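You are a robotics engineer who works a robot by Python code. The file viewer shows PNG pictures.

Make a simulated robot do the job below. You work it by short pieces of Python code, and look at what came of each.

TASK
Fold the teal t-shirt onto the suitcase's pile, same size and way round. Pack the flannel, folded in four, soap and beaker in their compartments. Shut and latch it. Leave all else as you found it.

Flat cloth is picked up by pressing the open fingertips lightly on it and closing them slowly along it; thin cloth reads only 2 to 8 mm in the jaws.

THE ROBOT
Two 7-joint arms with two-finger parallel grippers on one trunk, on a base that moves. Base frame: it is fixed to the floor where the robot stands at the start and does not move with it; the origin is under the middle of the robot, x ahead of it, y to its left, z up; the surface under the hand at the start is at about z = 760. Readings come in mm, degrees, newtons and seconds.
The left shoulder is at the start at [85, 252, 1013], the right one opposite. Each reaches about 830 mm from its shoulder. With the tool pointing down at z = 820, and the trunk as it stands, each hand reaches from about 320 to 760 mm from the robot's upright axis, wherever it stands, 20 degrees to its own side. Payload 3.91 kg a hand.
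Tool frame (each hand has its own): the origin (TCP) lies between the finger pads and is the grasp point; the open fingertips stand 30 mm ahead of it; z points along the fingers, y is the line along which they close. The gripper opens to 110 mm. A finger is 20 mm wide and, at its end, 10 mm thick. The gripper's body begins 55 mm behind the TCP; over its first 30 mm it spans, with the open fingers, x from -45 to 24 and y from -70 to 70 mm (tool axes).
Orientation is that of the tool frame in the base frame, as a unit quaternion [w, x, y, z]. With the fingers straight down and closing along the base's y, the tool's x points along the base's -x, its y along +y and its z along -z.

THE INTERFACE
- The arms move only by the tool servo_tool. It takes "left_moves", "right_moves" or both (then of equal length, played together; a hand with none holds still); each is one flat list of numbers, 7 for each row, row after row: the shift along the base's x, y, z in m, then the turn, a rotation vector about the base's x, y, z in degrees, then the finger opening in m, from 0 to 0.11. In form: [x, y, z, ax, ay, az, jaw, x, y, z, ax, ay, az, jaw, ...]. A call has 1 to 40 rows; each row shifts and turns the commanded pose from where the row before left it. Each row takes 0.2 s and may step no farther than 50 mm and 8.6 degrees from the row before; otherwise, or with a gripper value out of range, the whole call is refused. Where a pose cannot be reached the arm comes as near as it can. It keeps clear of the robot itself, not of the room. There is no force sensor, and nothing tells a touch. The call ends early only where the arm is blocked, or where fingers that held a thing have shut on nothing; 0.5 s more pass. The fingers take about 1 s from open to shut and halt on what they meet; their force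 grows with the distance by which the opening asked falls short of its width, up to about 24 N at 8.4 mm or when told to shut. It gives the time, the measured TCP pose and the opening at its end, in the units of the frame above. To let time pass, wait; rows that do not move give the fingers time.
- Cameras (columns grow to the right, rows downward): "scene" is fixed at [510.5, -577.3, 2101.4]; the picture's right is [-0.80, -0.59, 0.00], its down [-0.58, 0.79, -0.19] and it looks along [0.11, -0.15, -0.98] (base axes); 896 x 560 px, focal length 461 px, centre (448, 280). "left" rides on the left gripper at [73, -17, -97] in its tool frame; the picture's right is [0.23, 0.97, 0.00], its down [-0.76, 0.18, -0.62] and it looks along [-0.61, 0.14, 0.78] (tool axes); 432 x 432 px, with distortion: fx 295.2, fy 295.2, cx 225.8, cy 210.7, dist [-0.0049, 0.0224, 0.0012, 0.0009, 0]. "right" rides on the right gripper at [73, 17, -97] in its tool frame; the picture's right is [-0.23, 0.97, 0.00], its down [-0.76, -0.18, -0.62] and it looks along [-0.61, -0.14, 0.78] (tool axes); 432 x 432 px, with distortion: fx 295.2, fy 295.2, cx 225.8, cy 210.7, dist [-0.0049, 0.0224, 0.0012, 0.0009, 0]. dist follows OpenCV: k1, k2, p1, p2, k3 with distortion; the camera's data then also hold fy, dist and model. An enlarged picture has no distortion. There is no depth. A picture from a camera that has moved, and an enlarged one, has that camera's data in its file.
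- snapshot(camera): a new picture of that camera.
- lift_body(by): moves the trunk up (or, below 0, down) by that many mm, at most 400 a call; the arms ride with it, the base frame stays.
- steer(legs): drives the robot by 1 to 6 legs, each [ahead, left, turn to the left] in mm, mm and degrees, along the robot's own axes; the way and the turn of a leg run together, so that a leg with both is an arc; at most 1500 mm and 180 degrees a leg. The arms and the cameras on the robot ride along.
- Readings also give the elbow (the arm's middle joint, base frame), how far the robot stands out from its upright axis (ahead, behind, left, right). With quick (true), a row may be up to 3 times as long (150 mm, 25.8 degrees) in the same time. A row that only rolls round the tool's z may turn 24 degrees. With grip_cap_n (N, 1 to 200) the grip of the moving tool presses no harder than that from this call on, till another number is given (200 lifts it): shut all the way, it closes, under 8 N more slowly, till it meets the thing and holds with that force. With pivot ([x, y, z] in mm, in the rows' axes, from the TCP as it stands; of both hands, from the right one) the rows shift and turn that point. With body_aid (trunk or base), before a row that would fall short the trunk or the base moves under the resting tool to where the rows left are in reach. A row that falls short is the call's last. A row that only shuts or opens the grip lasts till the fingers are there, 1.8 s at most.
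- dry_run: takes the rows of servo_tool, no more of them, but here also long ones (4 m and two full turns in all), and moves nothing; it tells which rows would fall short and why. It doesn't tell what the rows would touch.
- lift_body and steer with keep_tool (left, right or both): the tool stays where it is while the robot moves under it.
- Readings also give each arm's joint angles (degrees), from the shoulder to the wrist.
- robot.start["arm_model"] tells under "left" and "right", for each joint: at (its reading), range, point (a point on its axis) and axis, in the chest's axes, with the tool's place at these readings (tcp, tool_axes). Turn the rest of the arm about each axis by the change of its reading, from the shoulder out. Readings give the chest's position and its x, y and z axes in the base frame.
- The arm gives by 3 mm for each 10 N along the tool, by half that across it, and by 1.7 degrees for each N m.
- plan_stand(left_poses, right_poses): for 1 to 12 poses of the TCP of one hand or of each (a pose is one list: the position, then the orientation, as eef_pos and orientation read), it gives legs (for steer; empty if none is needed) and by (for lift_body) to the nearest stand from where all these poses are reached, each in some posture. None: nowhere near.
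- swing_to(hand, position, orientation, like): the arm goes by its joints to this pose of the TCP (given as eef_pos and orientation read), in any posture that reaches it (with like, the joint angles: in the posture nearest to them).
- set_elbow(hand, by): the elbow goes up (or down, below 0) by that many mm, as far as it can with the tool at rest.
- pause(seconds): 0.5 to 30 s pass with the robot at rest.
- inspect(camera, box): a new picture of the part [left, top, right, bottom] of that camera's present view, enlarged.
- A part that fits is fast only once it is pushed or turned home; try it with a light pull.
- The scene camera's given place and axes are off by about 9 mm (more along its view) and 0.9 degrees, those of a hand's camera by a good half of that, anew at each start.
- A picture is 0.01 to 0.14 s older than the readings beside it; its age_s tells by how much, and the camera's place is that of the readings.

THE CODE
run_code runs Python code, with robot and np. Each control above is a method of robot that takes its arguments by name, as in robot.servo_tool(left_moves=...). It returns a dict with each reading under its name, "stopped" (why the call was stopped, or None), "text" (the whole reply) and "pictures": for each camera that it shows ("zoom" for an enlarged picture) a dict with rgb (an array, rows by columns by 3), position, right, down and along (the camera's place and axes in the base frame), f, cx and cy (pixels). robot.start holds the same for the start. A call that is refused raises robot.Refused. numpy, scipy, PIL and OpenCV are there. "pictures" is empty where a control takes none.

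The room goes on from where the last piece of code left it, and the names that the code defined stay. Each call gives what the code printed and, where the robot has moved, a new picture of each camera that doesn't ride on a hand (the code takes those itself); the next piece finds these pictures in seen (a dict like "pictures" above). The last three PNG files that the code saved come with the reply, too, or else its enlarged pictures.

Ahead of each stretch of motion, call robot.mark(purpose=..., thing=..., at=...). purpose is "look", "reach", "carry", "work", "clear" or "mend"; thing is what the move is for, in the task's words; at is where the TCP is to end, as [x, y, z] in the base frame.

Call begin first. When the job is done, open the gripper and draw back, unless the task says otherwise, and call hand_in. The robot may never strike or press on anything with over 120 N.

Request:
begin()

```text
The code runs in /workdir/runs/start0.
time: 0.0
left_eef_pos: [429.8, -10.8, 1015.0]
left_orientation: [0.003, 0.004, 1.0, 0.001]
left_finger_gap: 110.0
left_joint angles: [149.8, 11.7, -84.8, 95.9, -65.0, 97.2, -93.5]
left_elbow: [385.9, 290.0, 1153.9]
right_eef_pos: [241.2, -710.5, 967.2]
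right_orientation: [0.0, -0.004, 1.0, -0.004]
right_finger_gap: 110.0
right_joint angles: [142.9, 26.5, 74.5, 87.5, 74.5, 97.4, 62.4]
right_elbow: [354.0, -425.9, 1108.0]
trunk travel left (down, up): [-272.0, 242.0]
robot x, y, heading: [-1.1, 0.4, 0.2]
stands out: [480.0, 320.0, 350.0, 780.0]
chest position: [68.8, -0.1, 1024.2]
chest axes: [[0.8187, 0.0, -0.5742], [0.0, 1.0, 0.0], [0.5742, 0.0, 0.8187]]
at 0 s; pictures: scene
```

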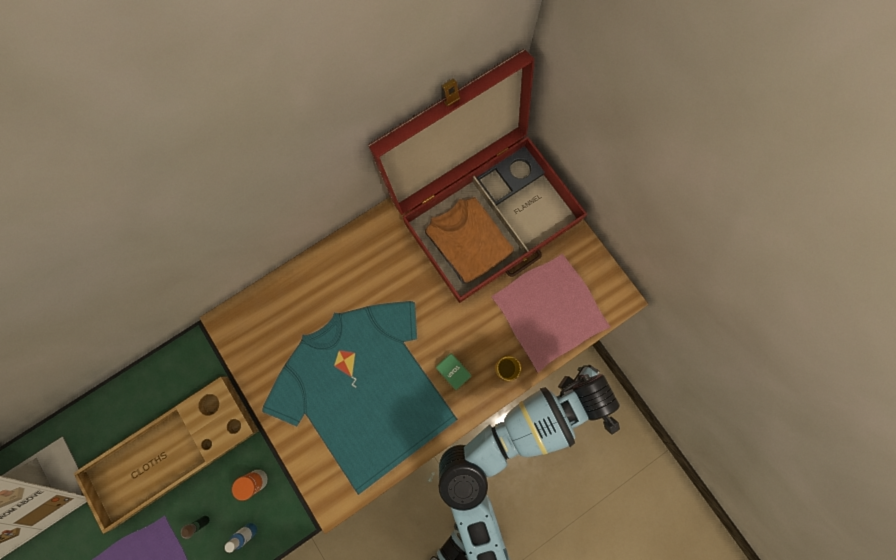

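```python
import json
print(robot.start.keys())
for k,v in robot.start.items():
    if k not in('pictures','text'): print(k,v)
p=robot.start['pictures']['scene']
print({k:v for k,v in p.items() if k!='rgb'})
r=robot.inspect(camera='scene',box=[360,40,620,310]); 
z1=r['pictures']['zoom']
print({k:v for k,v in z1.items() if k!='rgb'}, z1['rgb'].shape)
r=robot.inspect(camera='scene',box=[250,280,480,510]); 
z2=r['pictures']['zoom']
r=robot.inspect(camera='scene',box=[420,230,660,420]); 
z3=r['pictures']['zoom']
```

```text
dict_keys(['stopped', 'text', 'time', 'left_eef_pos', 'left_orientation', 'left_finger_gap', 'left_joint angles', 'left_elbow', 'right_eef_pos', 'right_orientation', 'right_finger_gap', 'right_joint angles', 'right_elbow', 'trunk travel left (down, up)', 'robot x, y, heading', 'stands out', 'chest position', 'chest axes', 'pictures', 'arm_model'])
stopped None
time 0.0
left_eef_pos [429.8, -10.8, 1015.0]
left_orientation [0.003, 0.004, 1.0, 0.001]
left_finger_gap 110.0
left_joint angles [149.8, 11.7, -84.8, 95.9, -65.0, 97.2, -93.5]
left_elbow [385.9, 290.0, 1153.9]
right_eef_pos [241.2, -710.5, 967.2]
right_orientation [0.0, -0.004, 1.0, -0.004]
right_finger_gap 110.0
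right_joint angles [142.9, 26.5, 74.5, 87.5, 74.5, 97.4, 62.4]
right_elbow [354.0, -425.9, 1108.0]
trunk travel left (down, up) [-272.0, 242.0]
robot x, y, heading [-1.1, 0.4, 0.2]
stands out [480.0, 320.0, 350.0, 780.0]
chest position [68.8, -0.1, 1024.2]
chest axes [[0.8187, 0.0, -0.5742], [0.0, 1.0, 0.0], [0.5742, 0.0, 0.8187]]
arm_model {'left': {'at': [149.76, 11.65, -84.76, 95.91, -64.97, 97.23, -93.51], 'range': [[-66.0, 170.0], [-23.0, 147.0], [-147.0, 147.0], [2.0, 144.0], [-164.0, 164.0], [-115.0, 115.0], [-172.0, 172.0]], 'point': [[20.0, 182.0, 0.0], [20.0, 252.0, 0.0], [69.2, 272.2, 84.5], [184.8, 290.0, 288.2], [196.8, 195.6, 327.0], [190.8, -11.4, 354.5], [222.6, -11.3, 309.6]], 'axis': [[0.0, -1.0, 0.0], [-0.8639, 0.0, 0.5036], [-0.4932, -0.202, -0.8461], [0.8696, -0.0895, -0.4855], [0.0286, 0.9909, -0.1314], [0.8145, 0.0531, 0.5778], [-0.5785, -0.0022, 0.8157]], 'slides': [False, False, False, False, False, False, False], 'tcp': [300.7, -11.0, 199.5], 'tool_axes': [[-0.8157, 0.0081, -0.5784], [0.0053, 1.0, 0.0065], [0.5785, 0.0022, -0.8157]]}, 'right': {'at': [142.91, 26.48, 74.49, 87.51, 74.49, 97.38, 62.37], 'range': [[-66.0, 170.0], [-23.0, 147.0], [-147.0, 147.0], [2.0, 144.0], [-164.0, 164.0], [-115.0, 115.0], [-172.0, 172.0]], 'point': [[20.0, -182.0, 0.0], [20.0, -252.0, 0.0], [73.9, -296.5, 71.3], [185.5, -426.3, 232.2], [158.2, -525.1, 239.0], [64.5, -709.2, 207.7], [96.1, -709.6, 162.7]], 'axis': [[0.0, -1.0, 0.0], [0.7977, 0.0, -0.6031], [0.5398, -0.4459, 0.714], [0.6968, -0.2393, -0.6762], [-0.4484, -0.8811, -0.1503], [0.7258, -0.4571, 0.5141], [0.575, -0.0073, -0.8182]], 'slides': [False, False, False, False, False, False, False], 'tcp': [173.8, -710.6, 52.2], 'tool_axes': [[-0.8182, -0.0075, -0.5749], [-0.002, 0.9999, -0.0103], [0.575, -0.0073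, -0.8182]]}}
{'position': array([ 510.5, -577.3, 2101.4]), 'right': array([-0.8039, -0.5947,  0.    ]), 'down': array([-0.5836,  0.7889, -0.1925]), 'along': array([ 0.1145, -0.1547, -0.9813]), 'f': 461.4, 'cx': 448.0, 'cy': 280.0, 'age_s': 0.075}
{'position': array([ 510.5, -577.3, 2101.4]), 'right': array([-0.8039, -0.5947,  0.    ]), 'down': array([-0.5836,  0.7889, -0.1925]), 'along': array([ 0.1145, -0.1547, -0.9813]), 'f': 956.9, 'cx': 360.9, 'cy': 497.8, 'age_s': 0.075} (560, 896, 3)
at 0 s; pictures: 002_zoom.png, 003_zoom.png, 004_zoom.png
```

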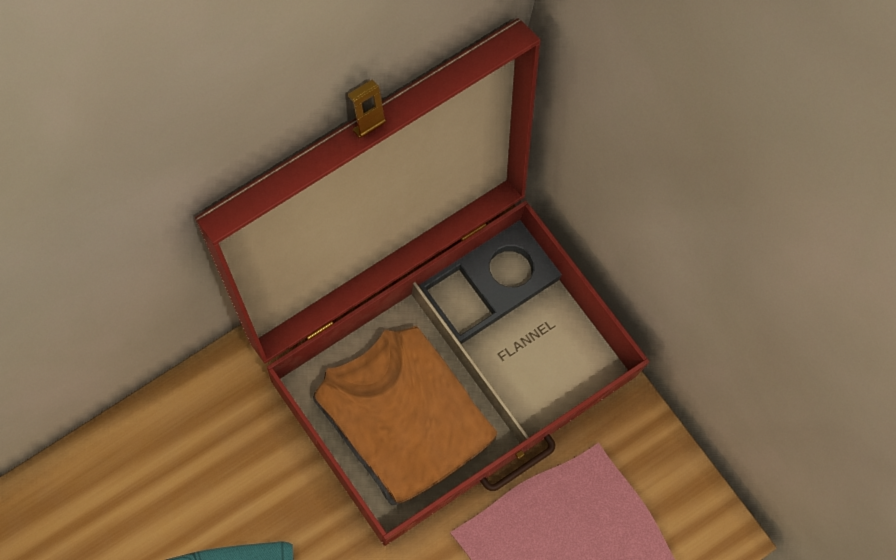

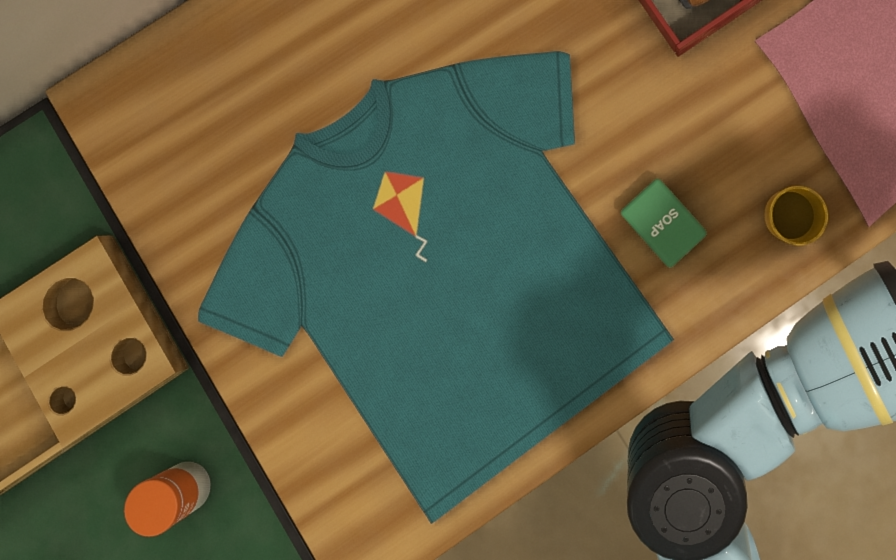

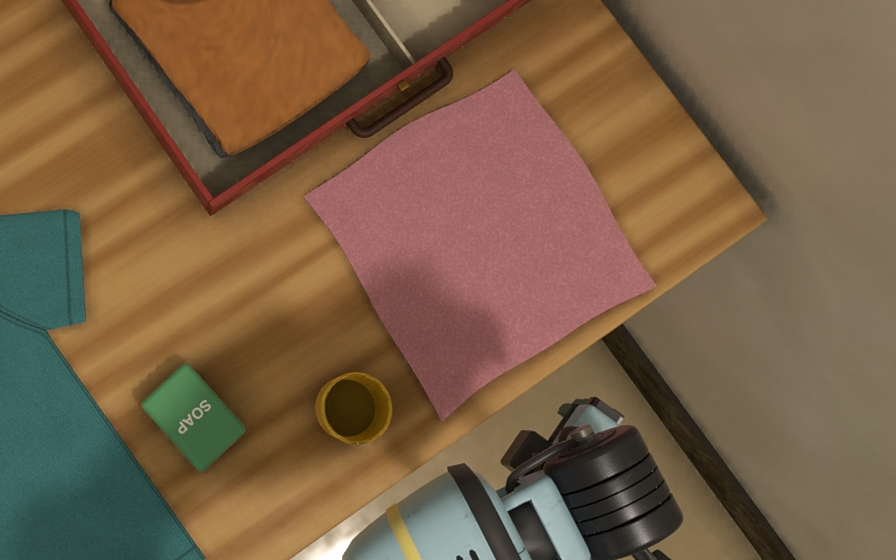

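```python
import cv2
from PIL import Image
def ray(p,u,v):
    if p.get('dist') is not None and np.any(p.get('dist')):
        K=np.array([[p['f'],0,p['cx']],[0,p.get('fy',p['f']),p['cy']],[0,0,1]])
        a,b=cv2.undistortPoints(np.array([[[u,v]]],float),K,np.array(p['dist'],float))[0,0]
    else: a=(u-p['cx'])/p['f']; b=(v-p['cy'])/p['f']
    return np.array(p['along'])+a*np.array(p['right'])+b*np.array(p['down'])
def hit(p,u,v,z):
    d=ray(p,u,v); o=np.array(p['position']); return o+d*(z-o[2])/d[2]
def proj(p,P):
    P=np.asarray(P,float); q=P-np.array(p['position'])
    zz=q@np.array(p['along']); a=q@np.array(p['right'])/zz; b=q@np.array(p['down'])/zz
    if p.get('dist') is not None and np.any(p.get('dist')):
        k1,k2,p1,p2,k3=p['dist']; r2=a*a+b*b; s=1+k1*r2+k2*r2*r2+k3*r2**3
        a,b=a*s+2*p1*a*b+p2*(r2+2*a*a), b*s+p1*(r2+2*b*b)+2*p2*a*b
    return np.stack([p['cx']+p['f']*a,p['cy']+p.get('fy',p['f'])*b],-1)
def plan(p,x0,x1,y0,y1,z,s=1.0,name=None,grid=50):
    # up=+x, left=+y
    xs=x1-np.arange(int((x1-x0)*s))/s; ys=y1-np.arange(int((y1-y0)*s))/s
    X,Y=np.meshgrid(xs,ys,indexing='ij')
    uv=proj(p,np.stack([X,Y,np.full_like(X,z)],-1)).astype(np.float32)
    im=cv2.remap(np.ascontiguousarray(p['rgb']),uv[...,0],uv[...,1],cv2.INTER_CUBIC)
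    if grid:
        ov=im.copy()
        for x in range(int(np.ceil(x0/grid)*grid),int(x1)+1,grid):
            r=int(round((x1-x)*s)); cv2.line(ov,(0,r),(im.shape[1],r),(255,255,255),1)
        for y in range(int(np.ceil(y0/grid)*grid),int(y1)+1,grid):
            c=int(round((y1-y)*s)); cv2.line(ov,(c,0),(c,im.shape[0]),(255,255,255),1)
        im=cv2.addWeighted(im,0.8,ov,0.2,0)
        for x in range(int(np.ceil(x0/grid)*grid),int(x1)+1,grid):
            r=int(round((x1-x)*s)); cv2.putText(im,str(x),(2,r-2),0,0.38,(255,255,0),1)
        for y in range(int(np.ceil(y0/grid)*grid),int(y1)+1,grid):
            c=int(round((y1-y)*s)); cv2.putText(im,str(y),(c+2,12),0,0.38,(0,255,255),1)
    if name: Image.fromarray(im).save(name)
    return im
S0=robot.start['pictures']['scene']
plan(S0,-100,1300,-1300,500,760,0.7,'plan.png',100)
L0=robot.snapshot(camera='left')['pictures']['left']
R0=robot.snapshot(camera='right')['pictures']['right']
Image.fromarray(np.hstack([L0['rgb'],R0['rgb']])).resize((1728,864),Image.LANCZOS).save('hands.png')
print({k:v for k,v in L0.items() if k!='rgb'})
```

```text
{'position': array([ 355.6,  -28. , 1112.1]), 'right': array([-0.22  ,  0.9755,  0.0013]), 'down': array([0.7607, 0.1708, 0.6262]), 'along': array([ 0.6107,  0.1387, -0.7796]), 'f': 295.2, 'cx': 225.8, 'cy': 210.7, 'fy': 295.2, 'dist': array([-0.0049,  0.0224,  0.0012,  0.0009,  0.    ]), 'model': 'radial', 'age_s': 0.082}
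at 0 s; pictures: plan.png, hands.png
```

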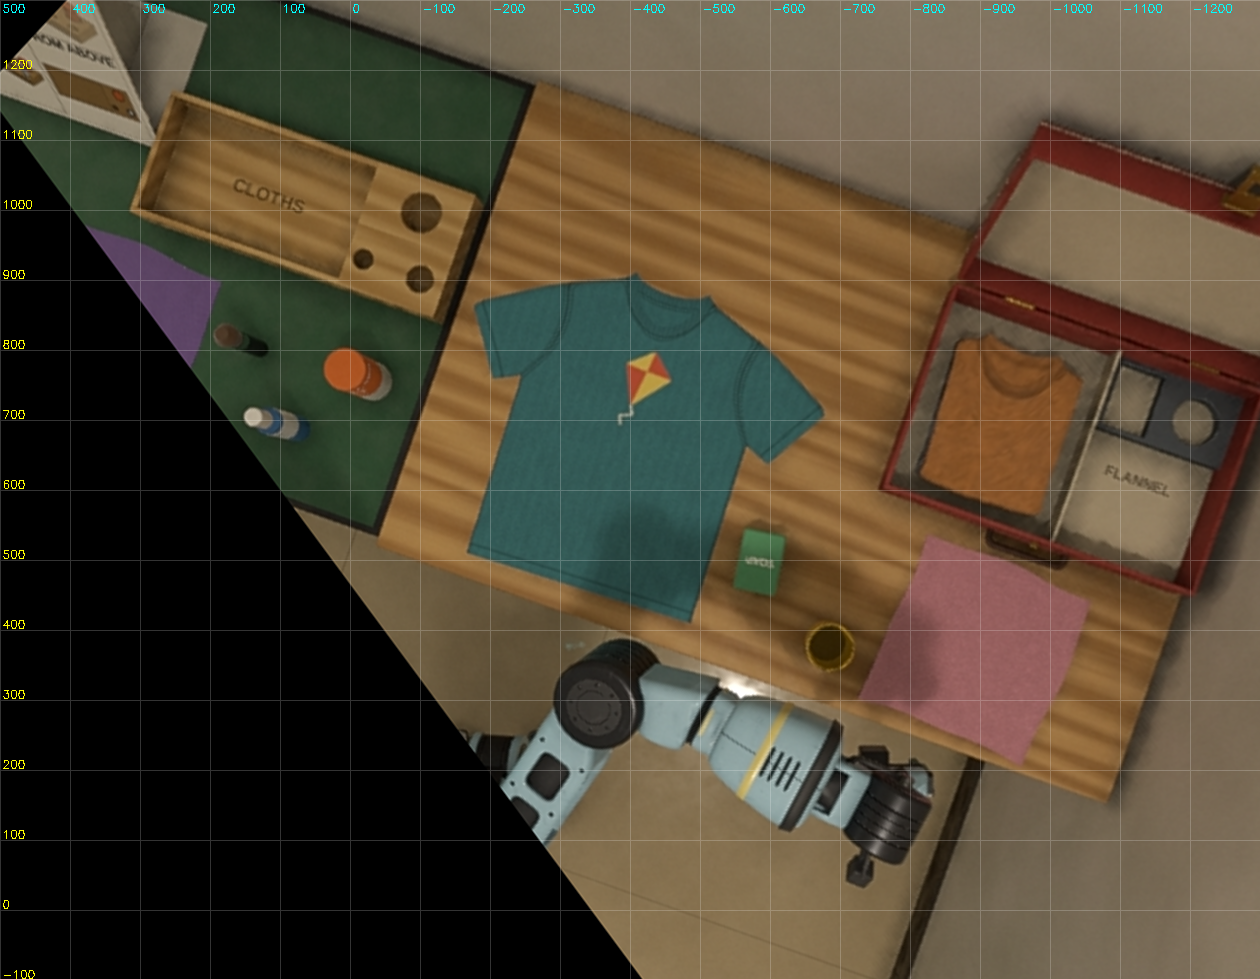

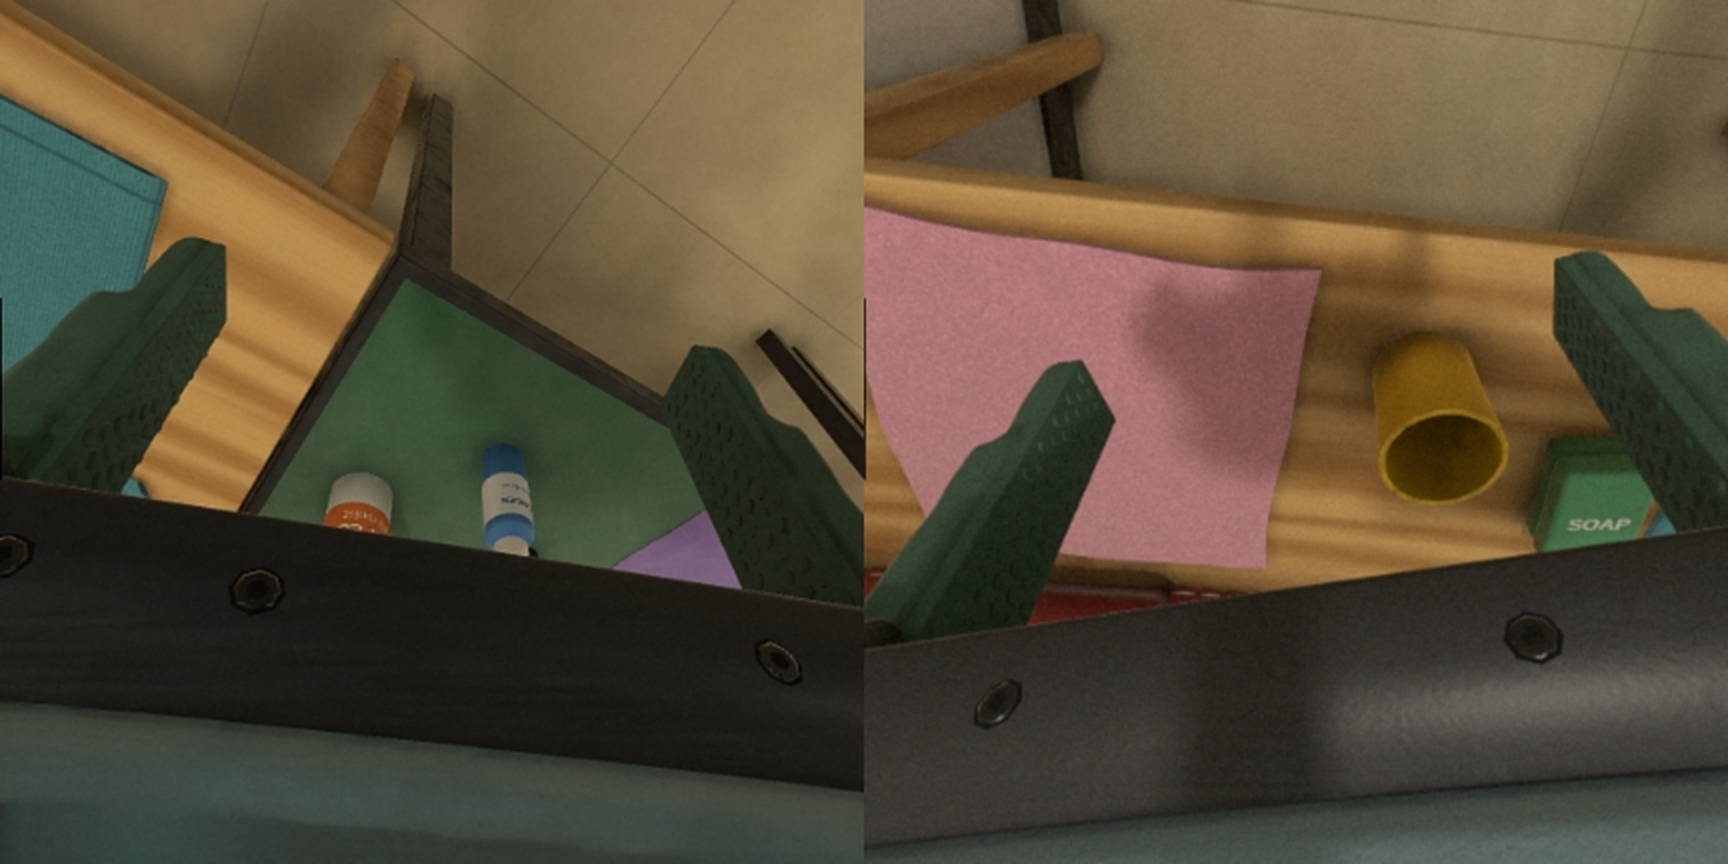

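```python
def zoom(box,cam='scene'):
    return robot.inspect(camera=cam,box=[int(b) for b in box])['pictures']['zoom']
Zpile=zoom([400,185,560,295])
Zlatch=zoom([400,60,520,135])
Zfront=zoom([460,215,600,302])
```

```text
at 0 s; pictures: 007_zoom.png, 008_zoom.png, 009_zoom.png
```

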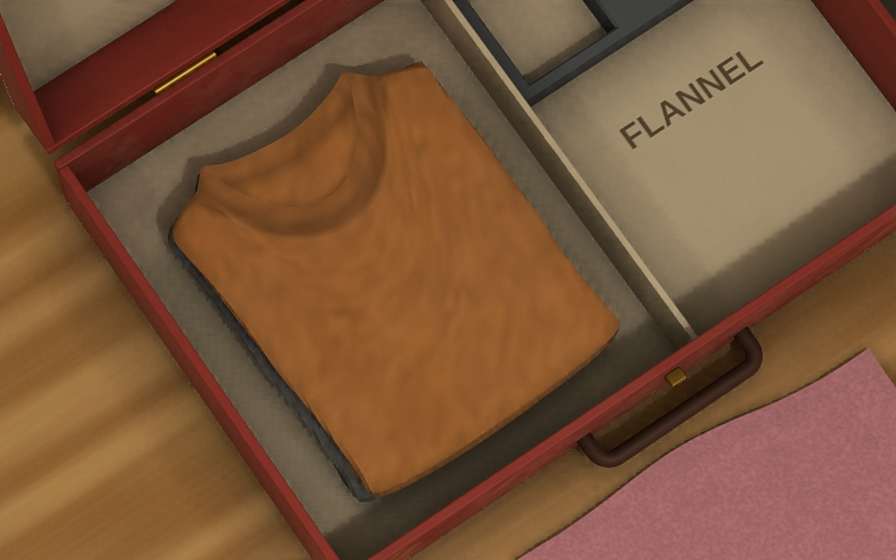

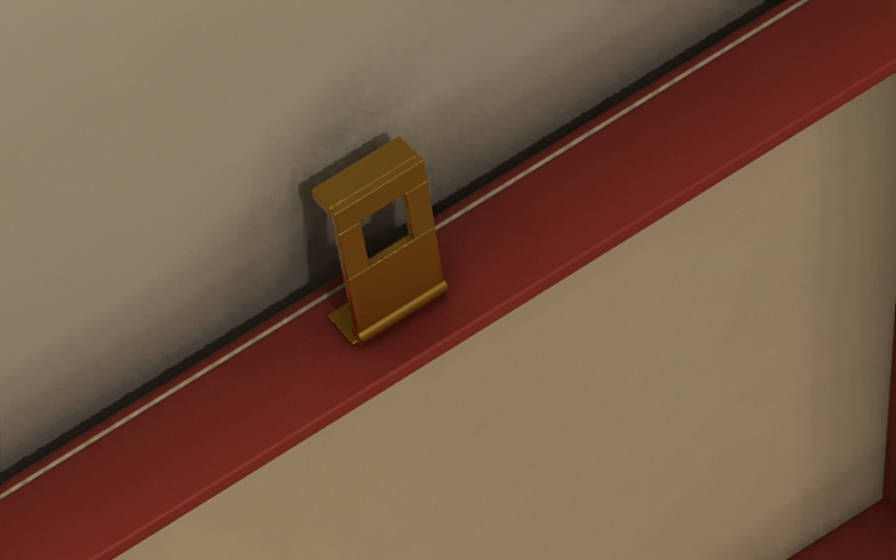

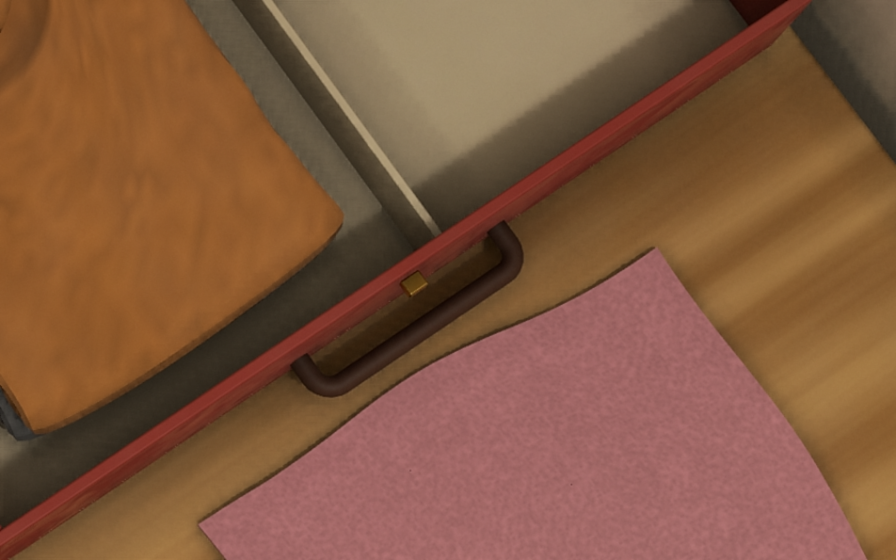

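```python
Zcomp=zoom([440,135,600,255])
Zsoap=zoom([420,335,540,410])
Zhinge=zoom([360,120,510,230])
```

```text
at 0 s; pictures: 010_zoom.png, 011_zoom.png, 012_zoom.png
```

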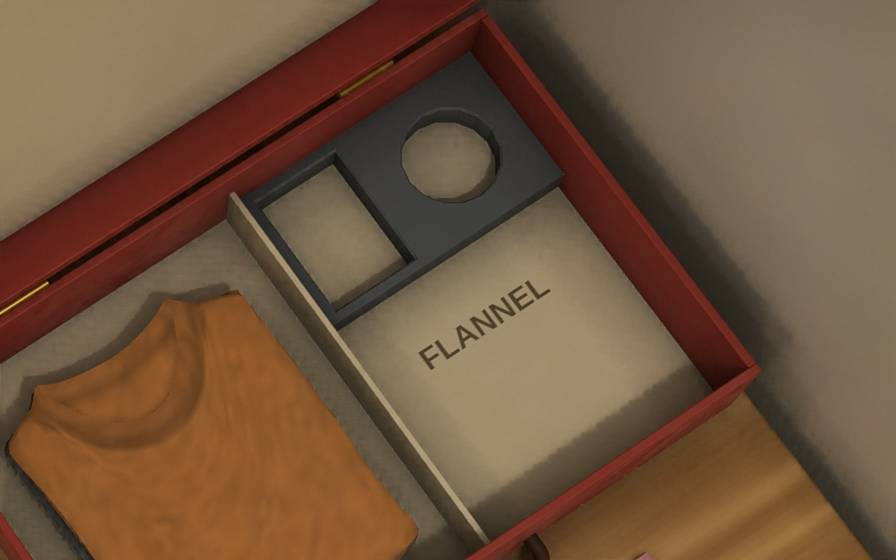

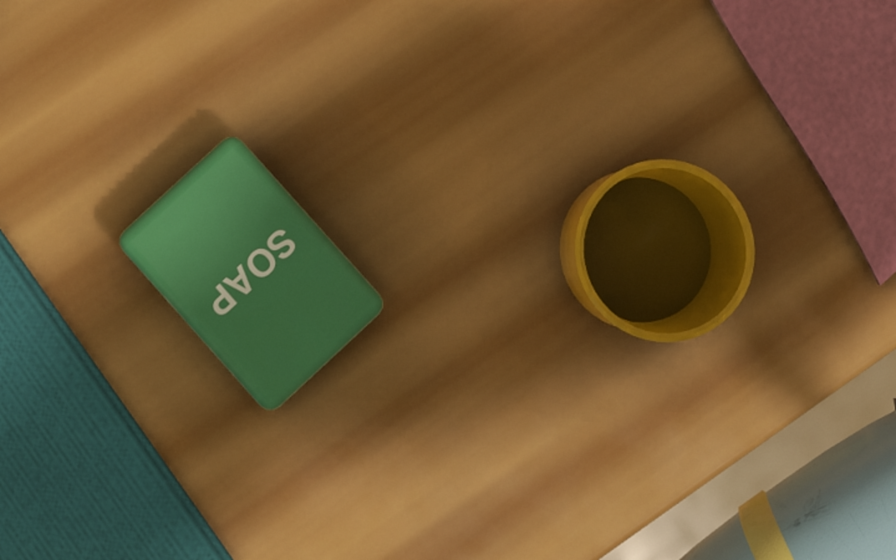

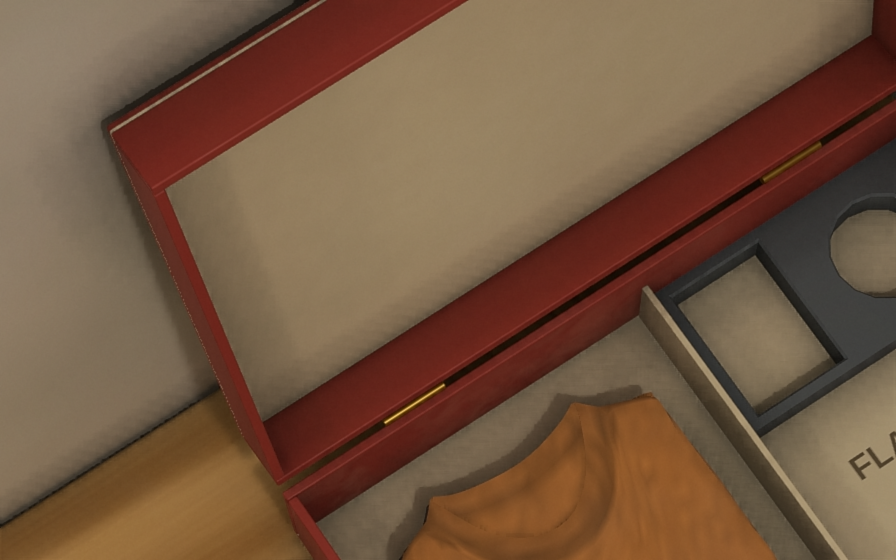

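```python
def tri(obs):
    A=np.zeros((3,3));b=np.zeros(3)
    for p,u,v in obs:
        d=ray(p,u,v);d/=np.linalg.norm(d);M=np.eye(3)-np.outer(d,d);A+=M;b+=M@np.array(p['position'])
    X=np.linalg.solve(A,b)
    return X.round(1),[round(float(np.linalg.norm(np.cross(X-np.array(p['position']),ray(p,u,v)/np.linalg.norm(ray(p,u,v))))),1) for p,u,v in obs]
pairs={'hemL':((L0,83.5,91),(z2,432,523)),
 'flanNL':((R0,228.5,134.5),(z3,442,420)),
 'flanFL':((R0,200.5,284),(z3,305,197)),
 'beakrim':((R0,289.5,228),(Zsoap,664,250))}
for k,(a,b) in pairs.items():
    print(k,tri([a,b]),hit(*a,760).round(1),hit(*b,760).round(1))
for n,(p,u,v) in dict(tNL=(S0,322,531),tNR=(z3,767,218),tFL=(z2,48,92),tN2=(z3,300,558)).items(): print(n,hit(p,u,v,760).round(1))
ZR=zoom([130,90,420,310],'right')
ZL=zoom([0,20,260,280],'left')
```

```text
hemL (array([ 504. , -166.2,  749.3]), [5.9, 5.9]) [ 494.5 -164.6  760. ] [ 509.1 -166.4  760. ]
flanNL (array([ 301.1, -724.2,  760.6]), [1.0, 1.0]) [ 301.3 -723.3  760. ] [ 301.  -725.3  760. ]
flanFL (array([ 534.2, -821.2,  770.1]), [1.2, 1.2]) [ 546.7 -824.2  760. ] [ 534.1 -824.3  760. ]
beakrim (array([ 381.7, -677.7,  837. ]), [1.4, 1.4]) [ 453.5 -670.3  760. ] [ 374.  -685.2  760. ]
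tNL [530.9 -37.7 760. ]
tNR [  152.3 -1080.5   760. ]
tFL [1179.9 -269.6  760. ]
tN2 [ 336.9 -539.1  760. ]
at 0 s; pictures: 013_zoom.png, 014_zoom.png
```

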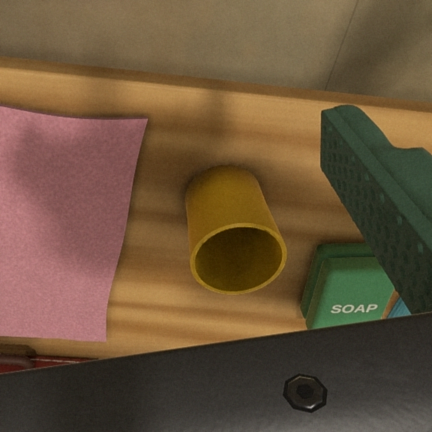

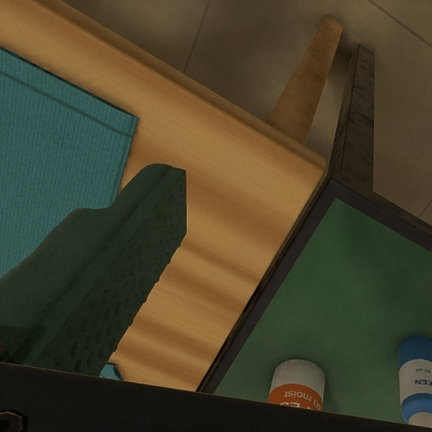

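```python
TH=np.radians(-20.0)
RT=np.array([[np.cos(TH),-np.sin(TH),0],[np.sin(TH),np.cos(TH),0],[0,0,1]])
def B(p): return np.asarray(p,float)@RT.T     # table -> base
def T(p): return np.asarray(p,float)@RT       # base -> table
def camT(p):
    q=dict(p)
    for k in('position','right','down','along'): q[k]=T(p[k])
    return q
def planT(p,*a,**k): return plan(camT(p),*a,**k)
def hitT(p,u,v,z): return hit(camT(p),u,v,z).round(1)
Zs=zoom([250,285,480,505])
planT(Zs,480,1080,-450,170,760,1.6,'shirt.png',50)
Zc=zoom([385,125,600,315])
planT(Zc,750,1200,-1000,-450,790,1.8,'case.png',50)
planT(z3,480,850,-1000,-300,760,1.6,'flan.png',50);
```

```text
at 0 s; pictures: shirt.png, case.png, flan.png
```

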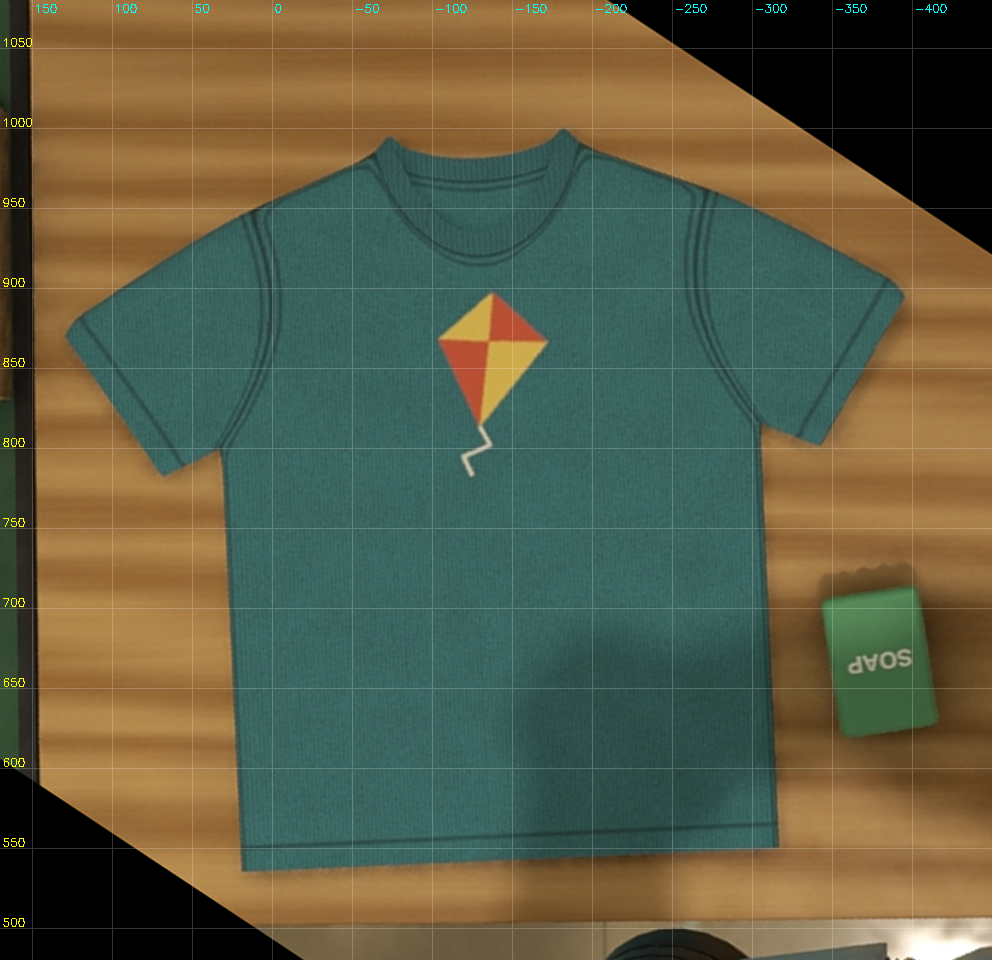

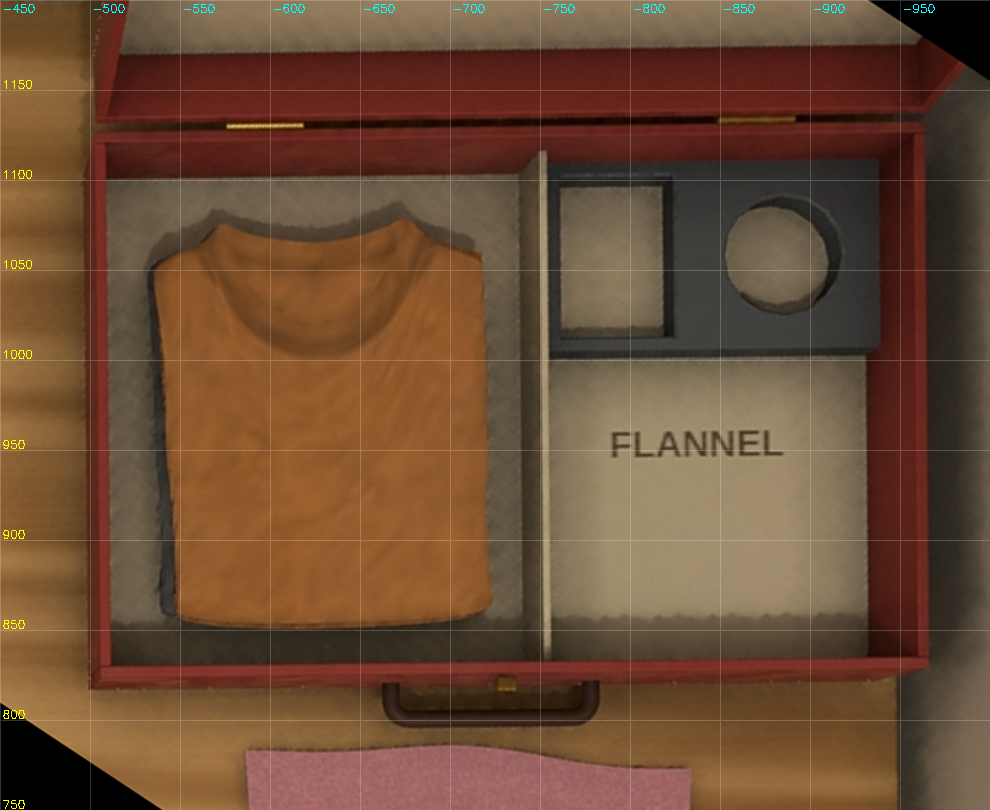

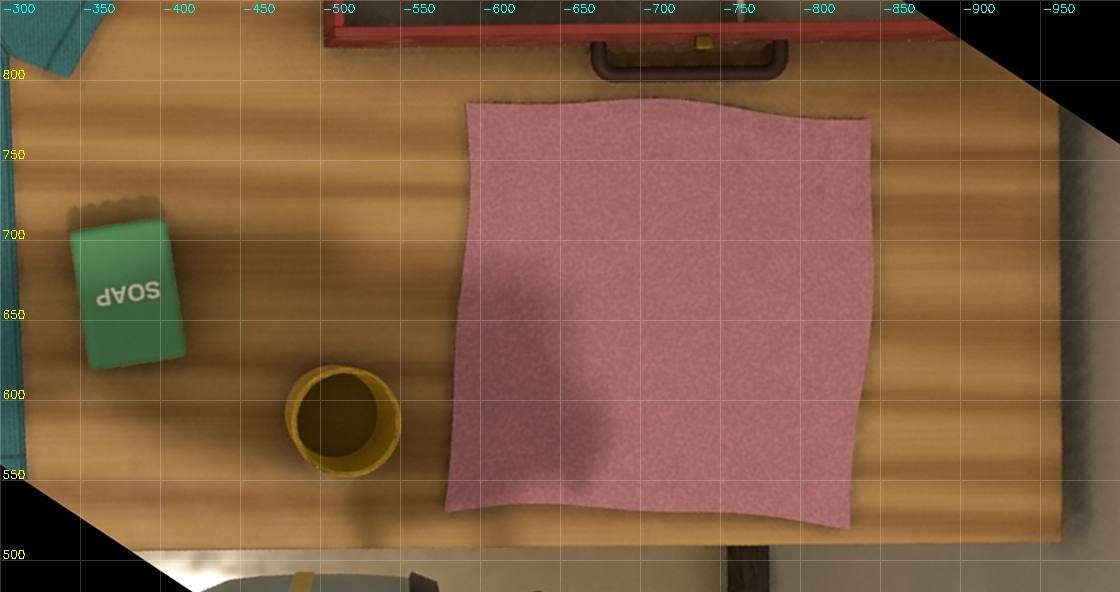

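```python
from scipy.spatial.transform import Rotation as Rot
R_DOWN=np.diag([-1.,1,-1])
def Rz(a): return Rot.from_euler('z',a,degrees=True).as_matrix()
def Ry(a): return Rot.from_euler('y',a,degrees=True).as_matrix()
def Rx(a): return Rot.from_euler('x',a,degrees=True).as_matrix()
def ori(yaw=0,pitch=0,roll=0):
    # table-frame orientation. pitch>0: fingers point ahead (away from the camera side); roll>0: fingers point to the hand's left (+v at yaw 0)
    return Rz(yaw)@Rx(roll)@Ry(-pitch)@R_DOWN
def quatB(Rt):
    q=Rot.from_matrix(RT@Rt).as_quat(); return [float(q[3]),float(q[0]),float(q[1]),float(q[2])]
def poseB(p,Rt): return [float(x) for x in B(p)]+quatB(Rt)
print(ori(0,20,0)[:,2],ori(0,0,20)[:,2])
for u in (700,800,900,950,1000,1050,1100,1150,1200,1300):
    try:
        r=robot.plan_stand(right_poses=[poseB([u,-400,790],ori())])
        print(u,r['text'])
    except Exception as e: print(u,'E',e)
print(r.keys())
zoom([380,400,640,560]);
```

```text
[ 0.34202014  0.         -0.93969262] [ 0.          0.34202014 -0.93969262]
700 legs: [[75.0, 0.0, 0.0]]
by: 0.0
800 legs: [[150.0, -75.0, 0.0]]
by: 0.0
900 legs: [[150.0, -225.0, 0.0]]
by: 0.0
950 legs: [[225.0, -225.0, 0.0]]
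by: 0.0
1000 legs: [[225.0, -225.0, 0.0], [0.0, 0.0, 15.0]]
by: 0.0
1050 legs: [[300.0, -375.0, 0.0]]
by: 100.0
1100 legs: [[375.0, -375.0, 0.0]]
by: 100.0
1150 legs: [[375.0, -450.0, 0.0]]
by: 100.0
1200 legs: [[300.0, -450.0, 0.0], [0.0, 0.0, 30.0]]
by: 100.0
1300 legs: None
by: None
dict_keys(['stopped', 'text', 'legs', 'by', 'pictures'])
at 0 s; pictures: scene, 027_zoom.png
```

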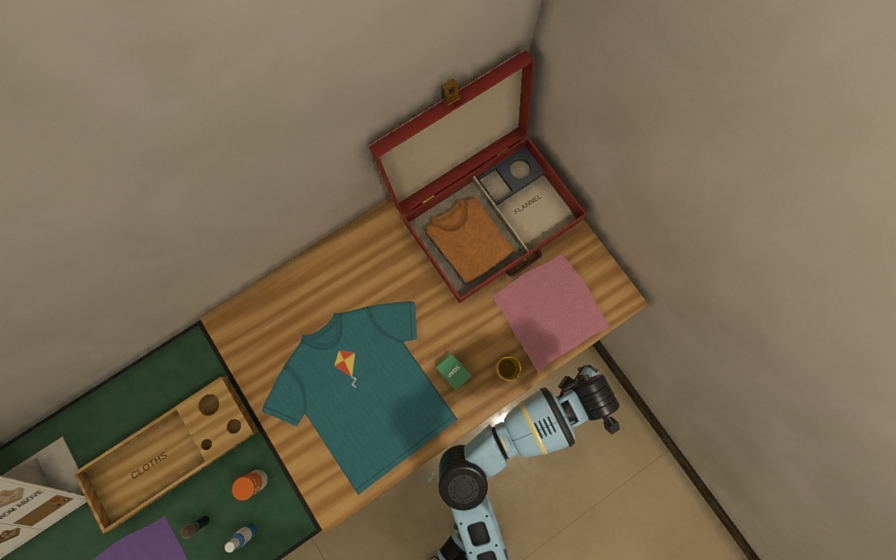

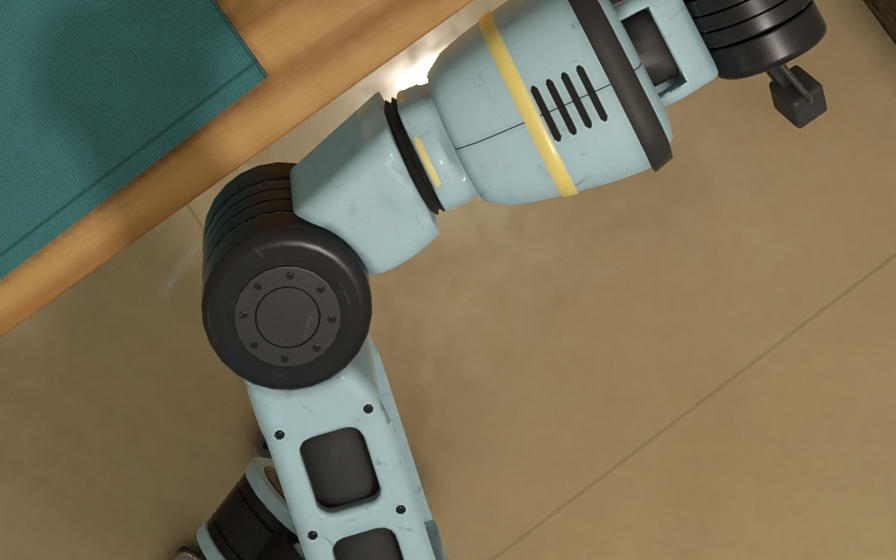

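```python
def ps(left=None,right=None):
    k={}
    if left: k['left_poses']=left
    if right: k['right_poses']=right
    r=robot.plan_stand(**k)
    if r['legs'] is None: return None
    x=np.array(cur['robot x, y, heading'][:2]);h=cur['robot x, y, heading'][2]
    for a,l,t in r['legs']:
        x=x+Rz(h)[:2,:2]@np.array([a,l]);h+=t
    return T([x[0],x[1],0])[:2].round(0).tolist(),round(h+20,1),r['by']
cur=robot.start
for u in (960,980,1000,1020,1040,1060,1100,1200,1240):
    print(u,ps(right=[poseB([u,-300,790],ori())]),ps(left=[poseB([u,-100,790],ori())]))
for v in (700,900,1100,1300,1500):
    print('free',v,ps(left=[poseB([0,v,790],ori(90))]))
```

```text
960 ([288.0, -133.0], 20.2, 0.0) ([410.0, -248.0], 5.2, 0.0)
980 ([288.0, -133.0], 20.2, -100.0) ([410.0, -248.0], 5.2, 0.0)
1000 ([288.0, -133.0], 35.2, 0.0) ([436.0, -319.0], 5.2, 0.0)
1020 ([288.0, -133.0], 35.2, 0.0) ([410.0, -248.0], -9.8, 0.0)
1040 ([314.0, -204.0], 35.2, 0.0) ([410.0, -248.0], -9.8, 0.0)
1060 ([480.0, -222.0], 20.2, 100.0) ([480.0, -222.0], -9.8, 100.0)
1100 ([480.0, -222.0], 20.2, 100.0) ([506.0, -293.0], -9.8, 100.0)
1200 ([436.0, -319.0], 50.2, 100.0) ([462.0, -389.0], -39.8, 100.0)
1240 ([436.0, -319.0], 50.2, 100.0) ([462.0, -389.0], -39.8, 100.0)
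free 700 ([-1.0, -0.0], 20.2, 0.0)
free 900 ([-53.0, 141.0], 20.2, 0.0)
free 1100 ([36.0, 333.0], 20.2, 0.0)
free 1300 ([-42.0, 545.0], 20.2, 0.0)
free 1500 ([47.0, 737.0], 20.2, 0.0)
at 0 s; pictures: scene
```

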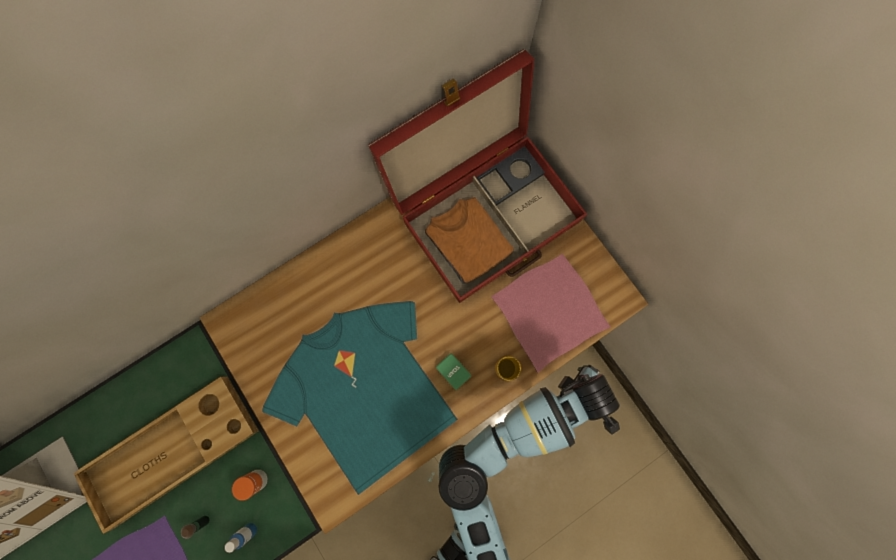

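```python
from scipy.optimize import least_squares
AM=robot.start['arm_model']
def fk(side,q):
    m=AM[side]; R=np.eye(3); t=np.zeros(3); pts=[]
    for i in range(7):
        p=np.array(m['point'][i]); a=np.array(m['axis'][i]); a=a/np.linalg.norm(a)
        pts.append(R@p+t)
        Ri=Rot.from_rotvec(a*np.radians(q[i]-m['at'][i])).as_matrix()
        t=R@(p-Ri@p)+t; R=R@Ri
    return R@np.array(m['tcp'])+t, R@np.array(m['tool_axes']).T, np.array(pts)
def chestT(stand=None,r=None):
    r=r or cur
    C=np.array(r['chest axes']).T; c=np.array(r['chest position'])
    if stand is None: return T(c),RT.T@C
    x,y,h=r['robot x, y, heading']
    c0=Rz(-h)@(c-np.array([x,y,0])); C0=Rz(-h)@C
    return Rz(stand[2])@c0+np.array([stand[0],stand[1],0]),Rz(stand[2])@C0
def ik(side,p,Rt,stand=None,q0=None,w=0.02):
    c,C=chestT(stand); pc=C.T@(np.array(p,float)-c); Rc=C.T@Rt
    q0=np.array(cur[side+'_joint angles'] if q0 is None else q0,float); rg=np.array(AM[side]['range'])
    q0=np.clip(q0,rg[:,0]+2.1,rg[:,1]-2.1)
    def f(q):
        P,R,_=fk(side,q)
        return np.r_[P-pc,Rot.from_matrix(R@Rc.T).as_rotvec()*300,w*(q-q0)]
    s=least_squares(f,q0,bounds=(rg[:,0]+2,rg[:,1]-2))
    P,R,pts=fk(side,s.x)
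    return s.x,float(np.linalg.norm(f(s.x)[:6])),pts@C.T+c
def pose(side,r=None):
    r=r or cur; q=r[side+'_orientation']
    return T(r[side+'_eef_pos']),RT.T@Rot.from_quat([q[1],q[2],q[3],q[0]]).as_matrix()
for s in('left','right'):
    P,R,pts=fk(s,cur[s+'_joint angles']);c,C=chestT(); print(C@P+c,pose(s)[0],B(C@pts[3]+c))
r=robot.dry_run(left_moves=[-0.1,0,-0.225,0,0,0,0.05],right_moves=[0.45,0.55,-0.177,0,0,0,0.05]); print(r['text'])
r=robot.dry_run(left_moves=[-0.15,0,-0.225,0,0,0,0.05]); print(r['text'])
r=robot.dry_run(left_moves=[-0.2,0,-0.225,0,0,0,0.05]); print(r['text'])
r=robot.dry_run(left_moves=[-0.15,-0.1,-0.225,0,0,0,0.05]); print(r['text'])
```

```text
[ 407.73980176  136.88384391 1015.01581098] [ 407.57370596  136.8515773  1015.        ] [ 385.46032043  290.18784596 1154.21414818]
[ 469.57145575 -585.41383694  967.02133682] [ 469.65917197 -585.1563485   967.2       ] [ 353.95770662 -426.50073506 1107.71746096]
right hand would fall short: row 1 (row 1: the arm would meet the robot's body; short by 413.0 mm and 0.0 degrees; another posture of the arm reaches the last pose; with body_aid the robot looks for a place from which the rows are in reach)
every row is in reach
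every row is in reach
every row is in reach
at 0 s; pictures: scene
```

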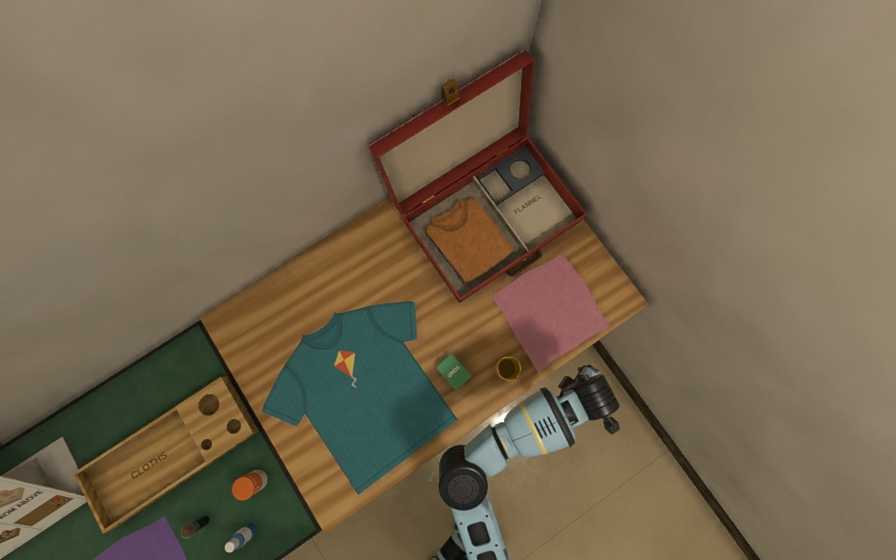

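```python
from scipy.spatial.transform import Slerp
from scipy.interpolate import PchipInterpolator
TZ=760.0
def standT(r=None):
    r=r or cur; x,y,h=r['robot x, y, heading']; p=T([x,y,0]); return np.array([p[0],p[1],h+20])
CMD={s:[*pose(s),110.0] for s in('left','right')}
def rowsfrom(start,wps):
    out=[];p,R,_=start
    for (q,Q,j) in wps:
        q=np.asarray(q,float)
        out+= list(B(q-p)/1000)+list(np.degrees(B(Rot.from_matrix(Q@R.T).as_rotvec())))+[min(max(j,0),110)/1000]
        p,R=q,Q
    return [float(x) for x in out]
def tip(p,R): return np.asarray(p,float)-30*R[:,2]   # TCP for a fingertip position
def dry(left=None,right=None,stand=None):
    k={}
    for s,w in(('left',left),('right',right)):
        if w is None: continue
        if stand is not None:
            n=standT(); M=Rz(n[2]-stand[2])
            w=[(M@(np.asarray(p)-np.array([stand[0],stand[1],0]))+np.array([n[0],n[1],0]),M@R,j) for p,R,j in w]
        k[s+'_moves']=rowsfrom(CMD[s],w)
    return robot.dry_run(**k)['text']
# shirt frame
H0=np.array([543.,-149,0]); SA=2.6
es=Rz(SA)@np.array([1.,0,0]); ed=Rz(SA)@np.array([0,1.,0])
def sh(s,d,h): return H0+s*es+d*ed+np.array([0,0,TZ+h])
def foldw(s,sg,pitch=0):
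    w=[]
    for d,h,ro in((92,110,0),(92,0,0),(-75,165,15),(10,100,30),(100,10,35),(130,70,25)):
        R=ori(SA,pitch,-sg*ro); w.append((tip(sh(s,sg*d,h),R),R,40))
    return w
for stand in([330,-250,20],[330,-330,20],[300,-300,25],[330,-350,30]):
    print(stand)
    wl=foldw(28,-1)+foldw(28,1); wr=foldw(402,-1)+foldw(402,1)
    for s,w in(('left',wl),('right',wr)):
        q=None;E=[]
        for p,R,j in w:
            q,e,pts=ik(s,p,R,stand,q);E.append((round(e),round(q[3]),round(q[5])))
        print(s,E)
    print(dry(wl,wr,stand))
```

```text
[330, -250, 20]
left [(0, 122, 81), (0, 123, 72), (0, 133, 97), (0, 118, 97), (47, 106, 113), (41, 106, 103), (3, 142, 96), (11, 142, 88), (0, 129, 84), (17, 142, 67), (13, 142, 54), (20, 142, 65)]
right [(71, 70, 76), (71, 68, 67), (122, 53, 85), (61, 73, 79), (2, 96, 72), (6, 96, 69), (169, 45, 82), (160, 44, 72), (115, 61, 84), (168, 53, 113), (220, 63, 113), (236, 53, 113)]
left hand would fall short: row 1, 2, 3, 4, 5, 6, 7, 8, 9, 10, 11, 12 (row 1: the arm would meet the robot's body; short by 118.0 mm and 9.0 degrees; the last pose is in reach with the trunk moved by 100.0 mm; with body_aid the robot looks for a place from which the rows are in reach)
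right hand would fall short: row 1, 2, 3, 4, 5, 6, 7, 8, 9, 10, 11, 12 (row 1: the arm would meet the robot's body; short by 339.0 mm and 9.0 degrees; no clear posture reaches the last pose from here; it does with the base 141.0 mm ahead and 141.0 to the left; with body_aid the robot looks for a place from which the rows are in reach)
[330, -330, 20]
left [(0, 132, 83), (0, 134, 76), (0, 139, 101), (0, 130, 99), (0, 112, 97), (0, 114, 98), (11, 142, 88), (19, 142, 76), (0, 136, 70), (18, 142, 60), (0, 139, 56), (0, 141, 71)]
right [(110, 59, 80), (105, 57, 70), (166, 42, 83), (83, 54, 80), (45, 79, 74), (49, 79, 74), (213, 36, 81), (201, 33, 70), (158, 49, 89), (215, 49, 113), (274, 59, 113), (288, 50, 113)]
left hand would fall short: row 1, 2, 3, 4, 5, 6, 7, 8, 9, 10, 11, 12 (row 1: the arm would meet the robot's body; short by 91.0 mm and 8.0 degrees; another posture of the arm reaches the last pose; with body_aid the robot looks for a place from which the rows are in reach)
right hand would fall short: row 1, 2, 3, 4, 5, 6, 7, 8, 9, 10, 11, 12 (row 1: the arm would meet the robot's body; short by 428.0 mm and 10.0 degrees; no clear posture reaches the last pose from here; it does with the base 141.0 mm ahead and 141.0 to the left; with body_aid the robot looks for a place from which the rows are in reach)
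[300, -300, 25]
left [(0, 120, 83), (0, 121, 76), (0, 128, 99), (0, 117, 100), (24, 104, 113), (16, 104, 109), (0, 134, 102), (0, 136, 95), (0, 125, 92), (0, 136, 81), (0, 132, 72), (0, 133, 84)]
right [(55, 73, 72), (50, 71, 63), (112, 57, 78), (34, 71, 74), (0, 90, 69), (0, 91, 70), (162, 50, 76), (151, 49, 67), (112, 65, 79), (162, 47, 113), (226, 55, 113), (237, 47, 113)]
left hand would fall short: row 1, 2, 3, 4, 5, 6, 7, 9, 10 (row 1: the arm would meet the robot's body; short by 70.0 mm and 8.0 degrees; another posture of the arm reaches the last pose; with body_aid the robot looks for a place from which the rows are in reach)
right hand would fall short: row 1, 2, 3, 4, 5, 6, 7, 8, 9, 10, 11, 12 (row 1: the arm would meet the robot's body; short by 330.0 mm and 11.0 degrees; no clear posture reaches the last pose from here; it does with the base 141.0 mm ahead and 141.0 to the left; with body_aid the robot looks for a place from which the rows are in reach)
[330, -350, 30]
left [(0, 127, 84), (0, 128, 77), (0, 131, 101), (0, 125, 100), (5, 110, 113), (0, 111, 113), (0, 135, 106), (0, 137, 99), (0, 130, 95), (0, 136, 85), (0, 129, 78), (0, 130, 89)]
right [(73, 78, 71), (67, 76, 62), (126, 61, 77), (51, 75, 74), (4, 99, 68), (7, 99, 66), (175, 55, 75), (162, 53, 65), (129, 71, 78), (181, 49, 113), (242, 55, 113), (252, 47, 113)]
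left hand would fall short: row 1, 2, 3, 4, 5, 6, 7, 9, 10 (row 1: the arm would meet the robot's body; short by 81.0 mm and 11.0 degrees; another posture of the arm reaches the last pose; with body_aid the robot looks for a place from which the rows are in reach)
right hand would fall short: row 1, 2, 3, 4, 5, 6, 7, 8, 9, 10, 11, 12 (row 1: the arm would meet the robot's body; short by 351.0 mm and 16.0 degrees; no clear posture reaches the last pose from here; it does with the base 141.0 mm ahead and 141.0 to the left; with body_aid the robot looks for a place from which the rows are in reach)
at 0 s; pictures: scene
```

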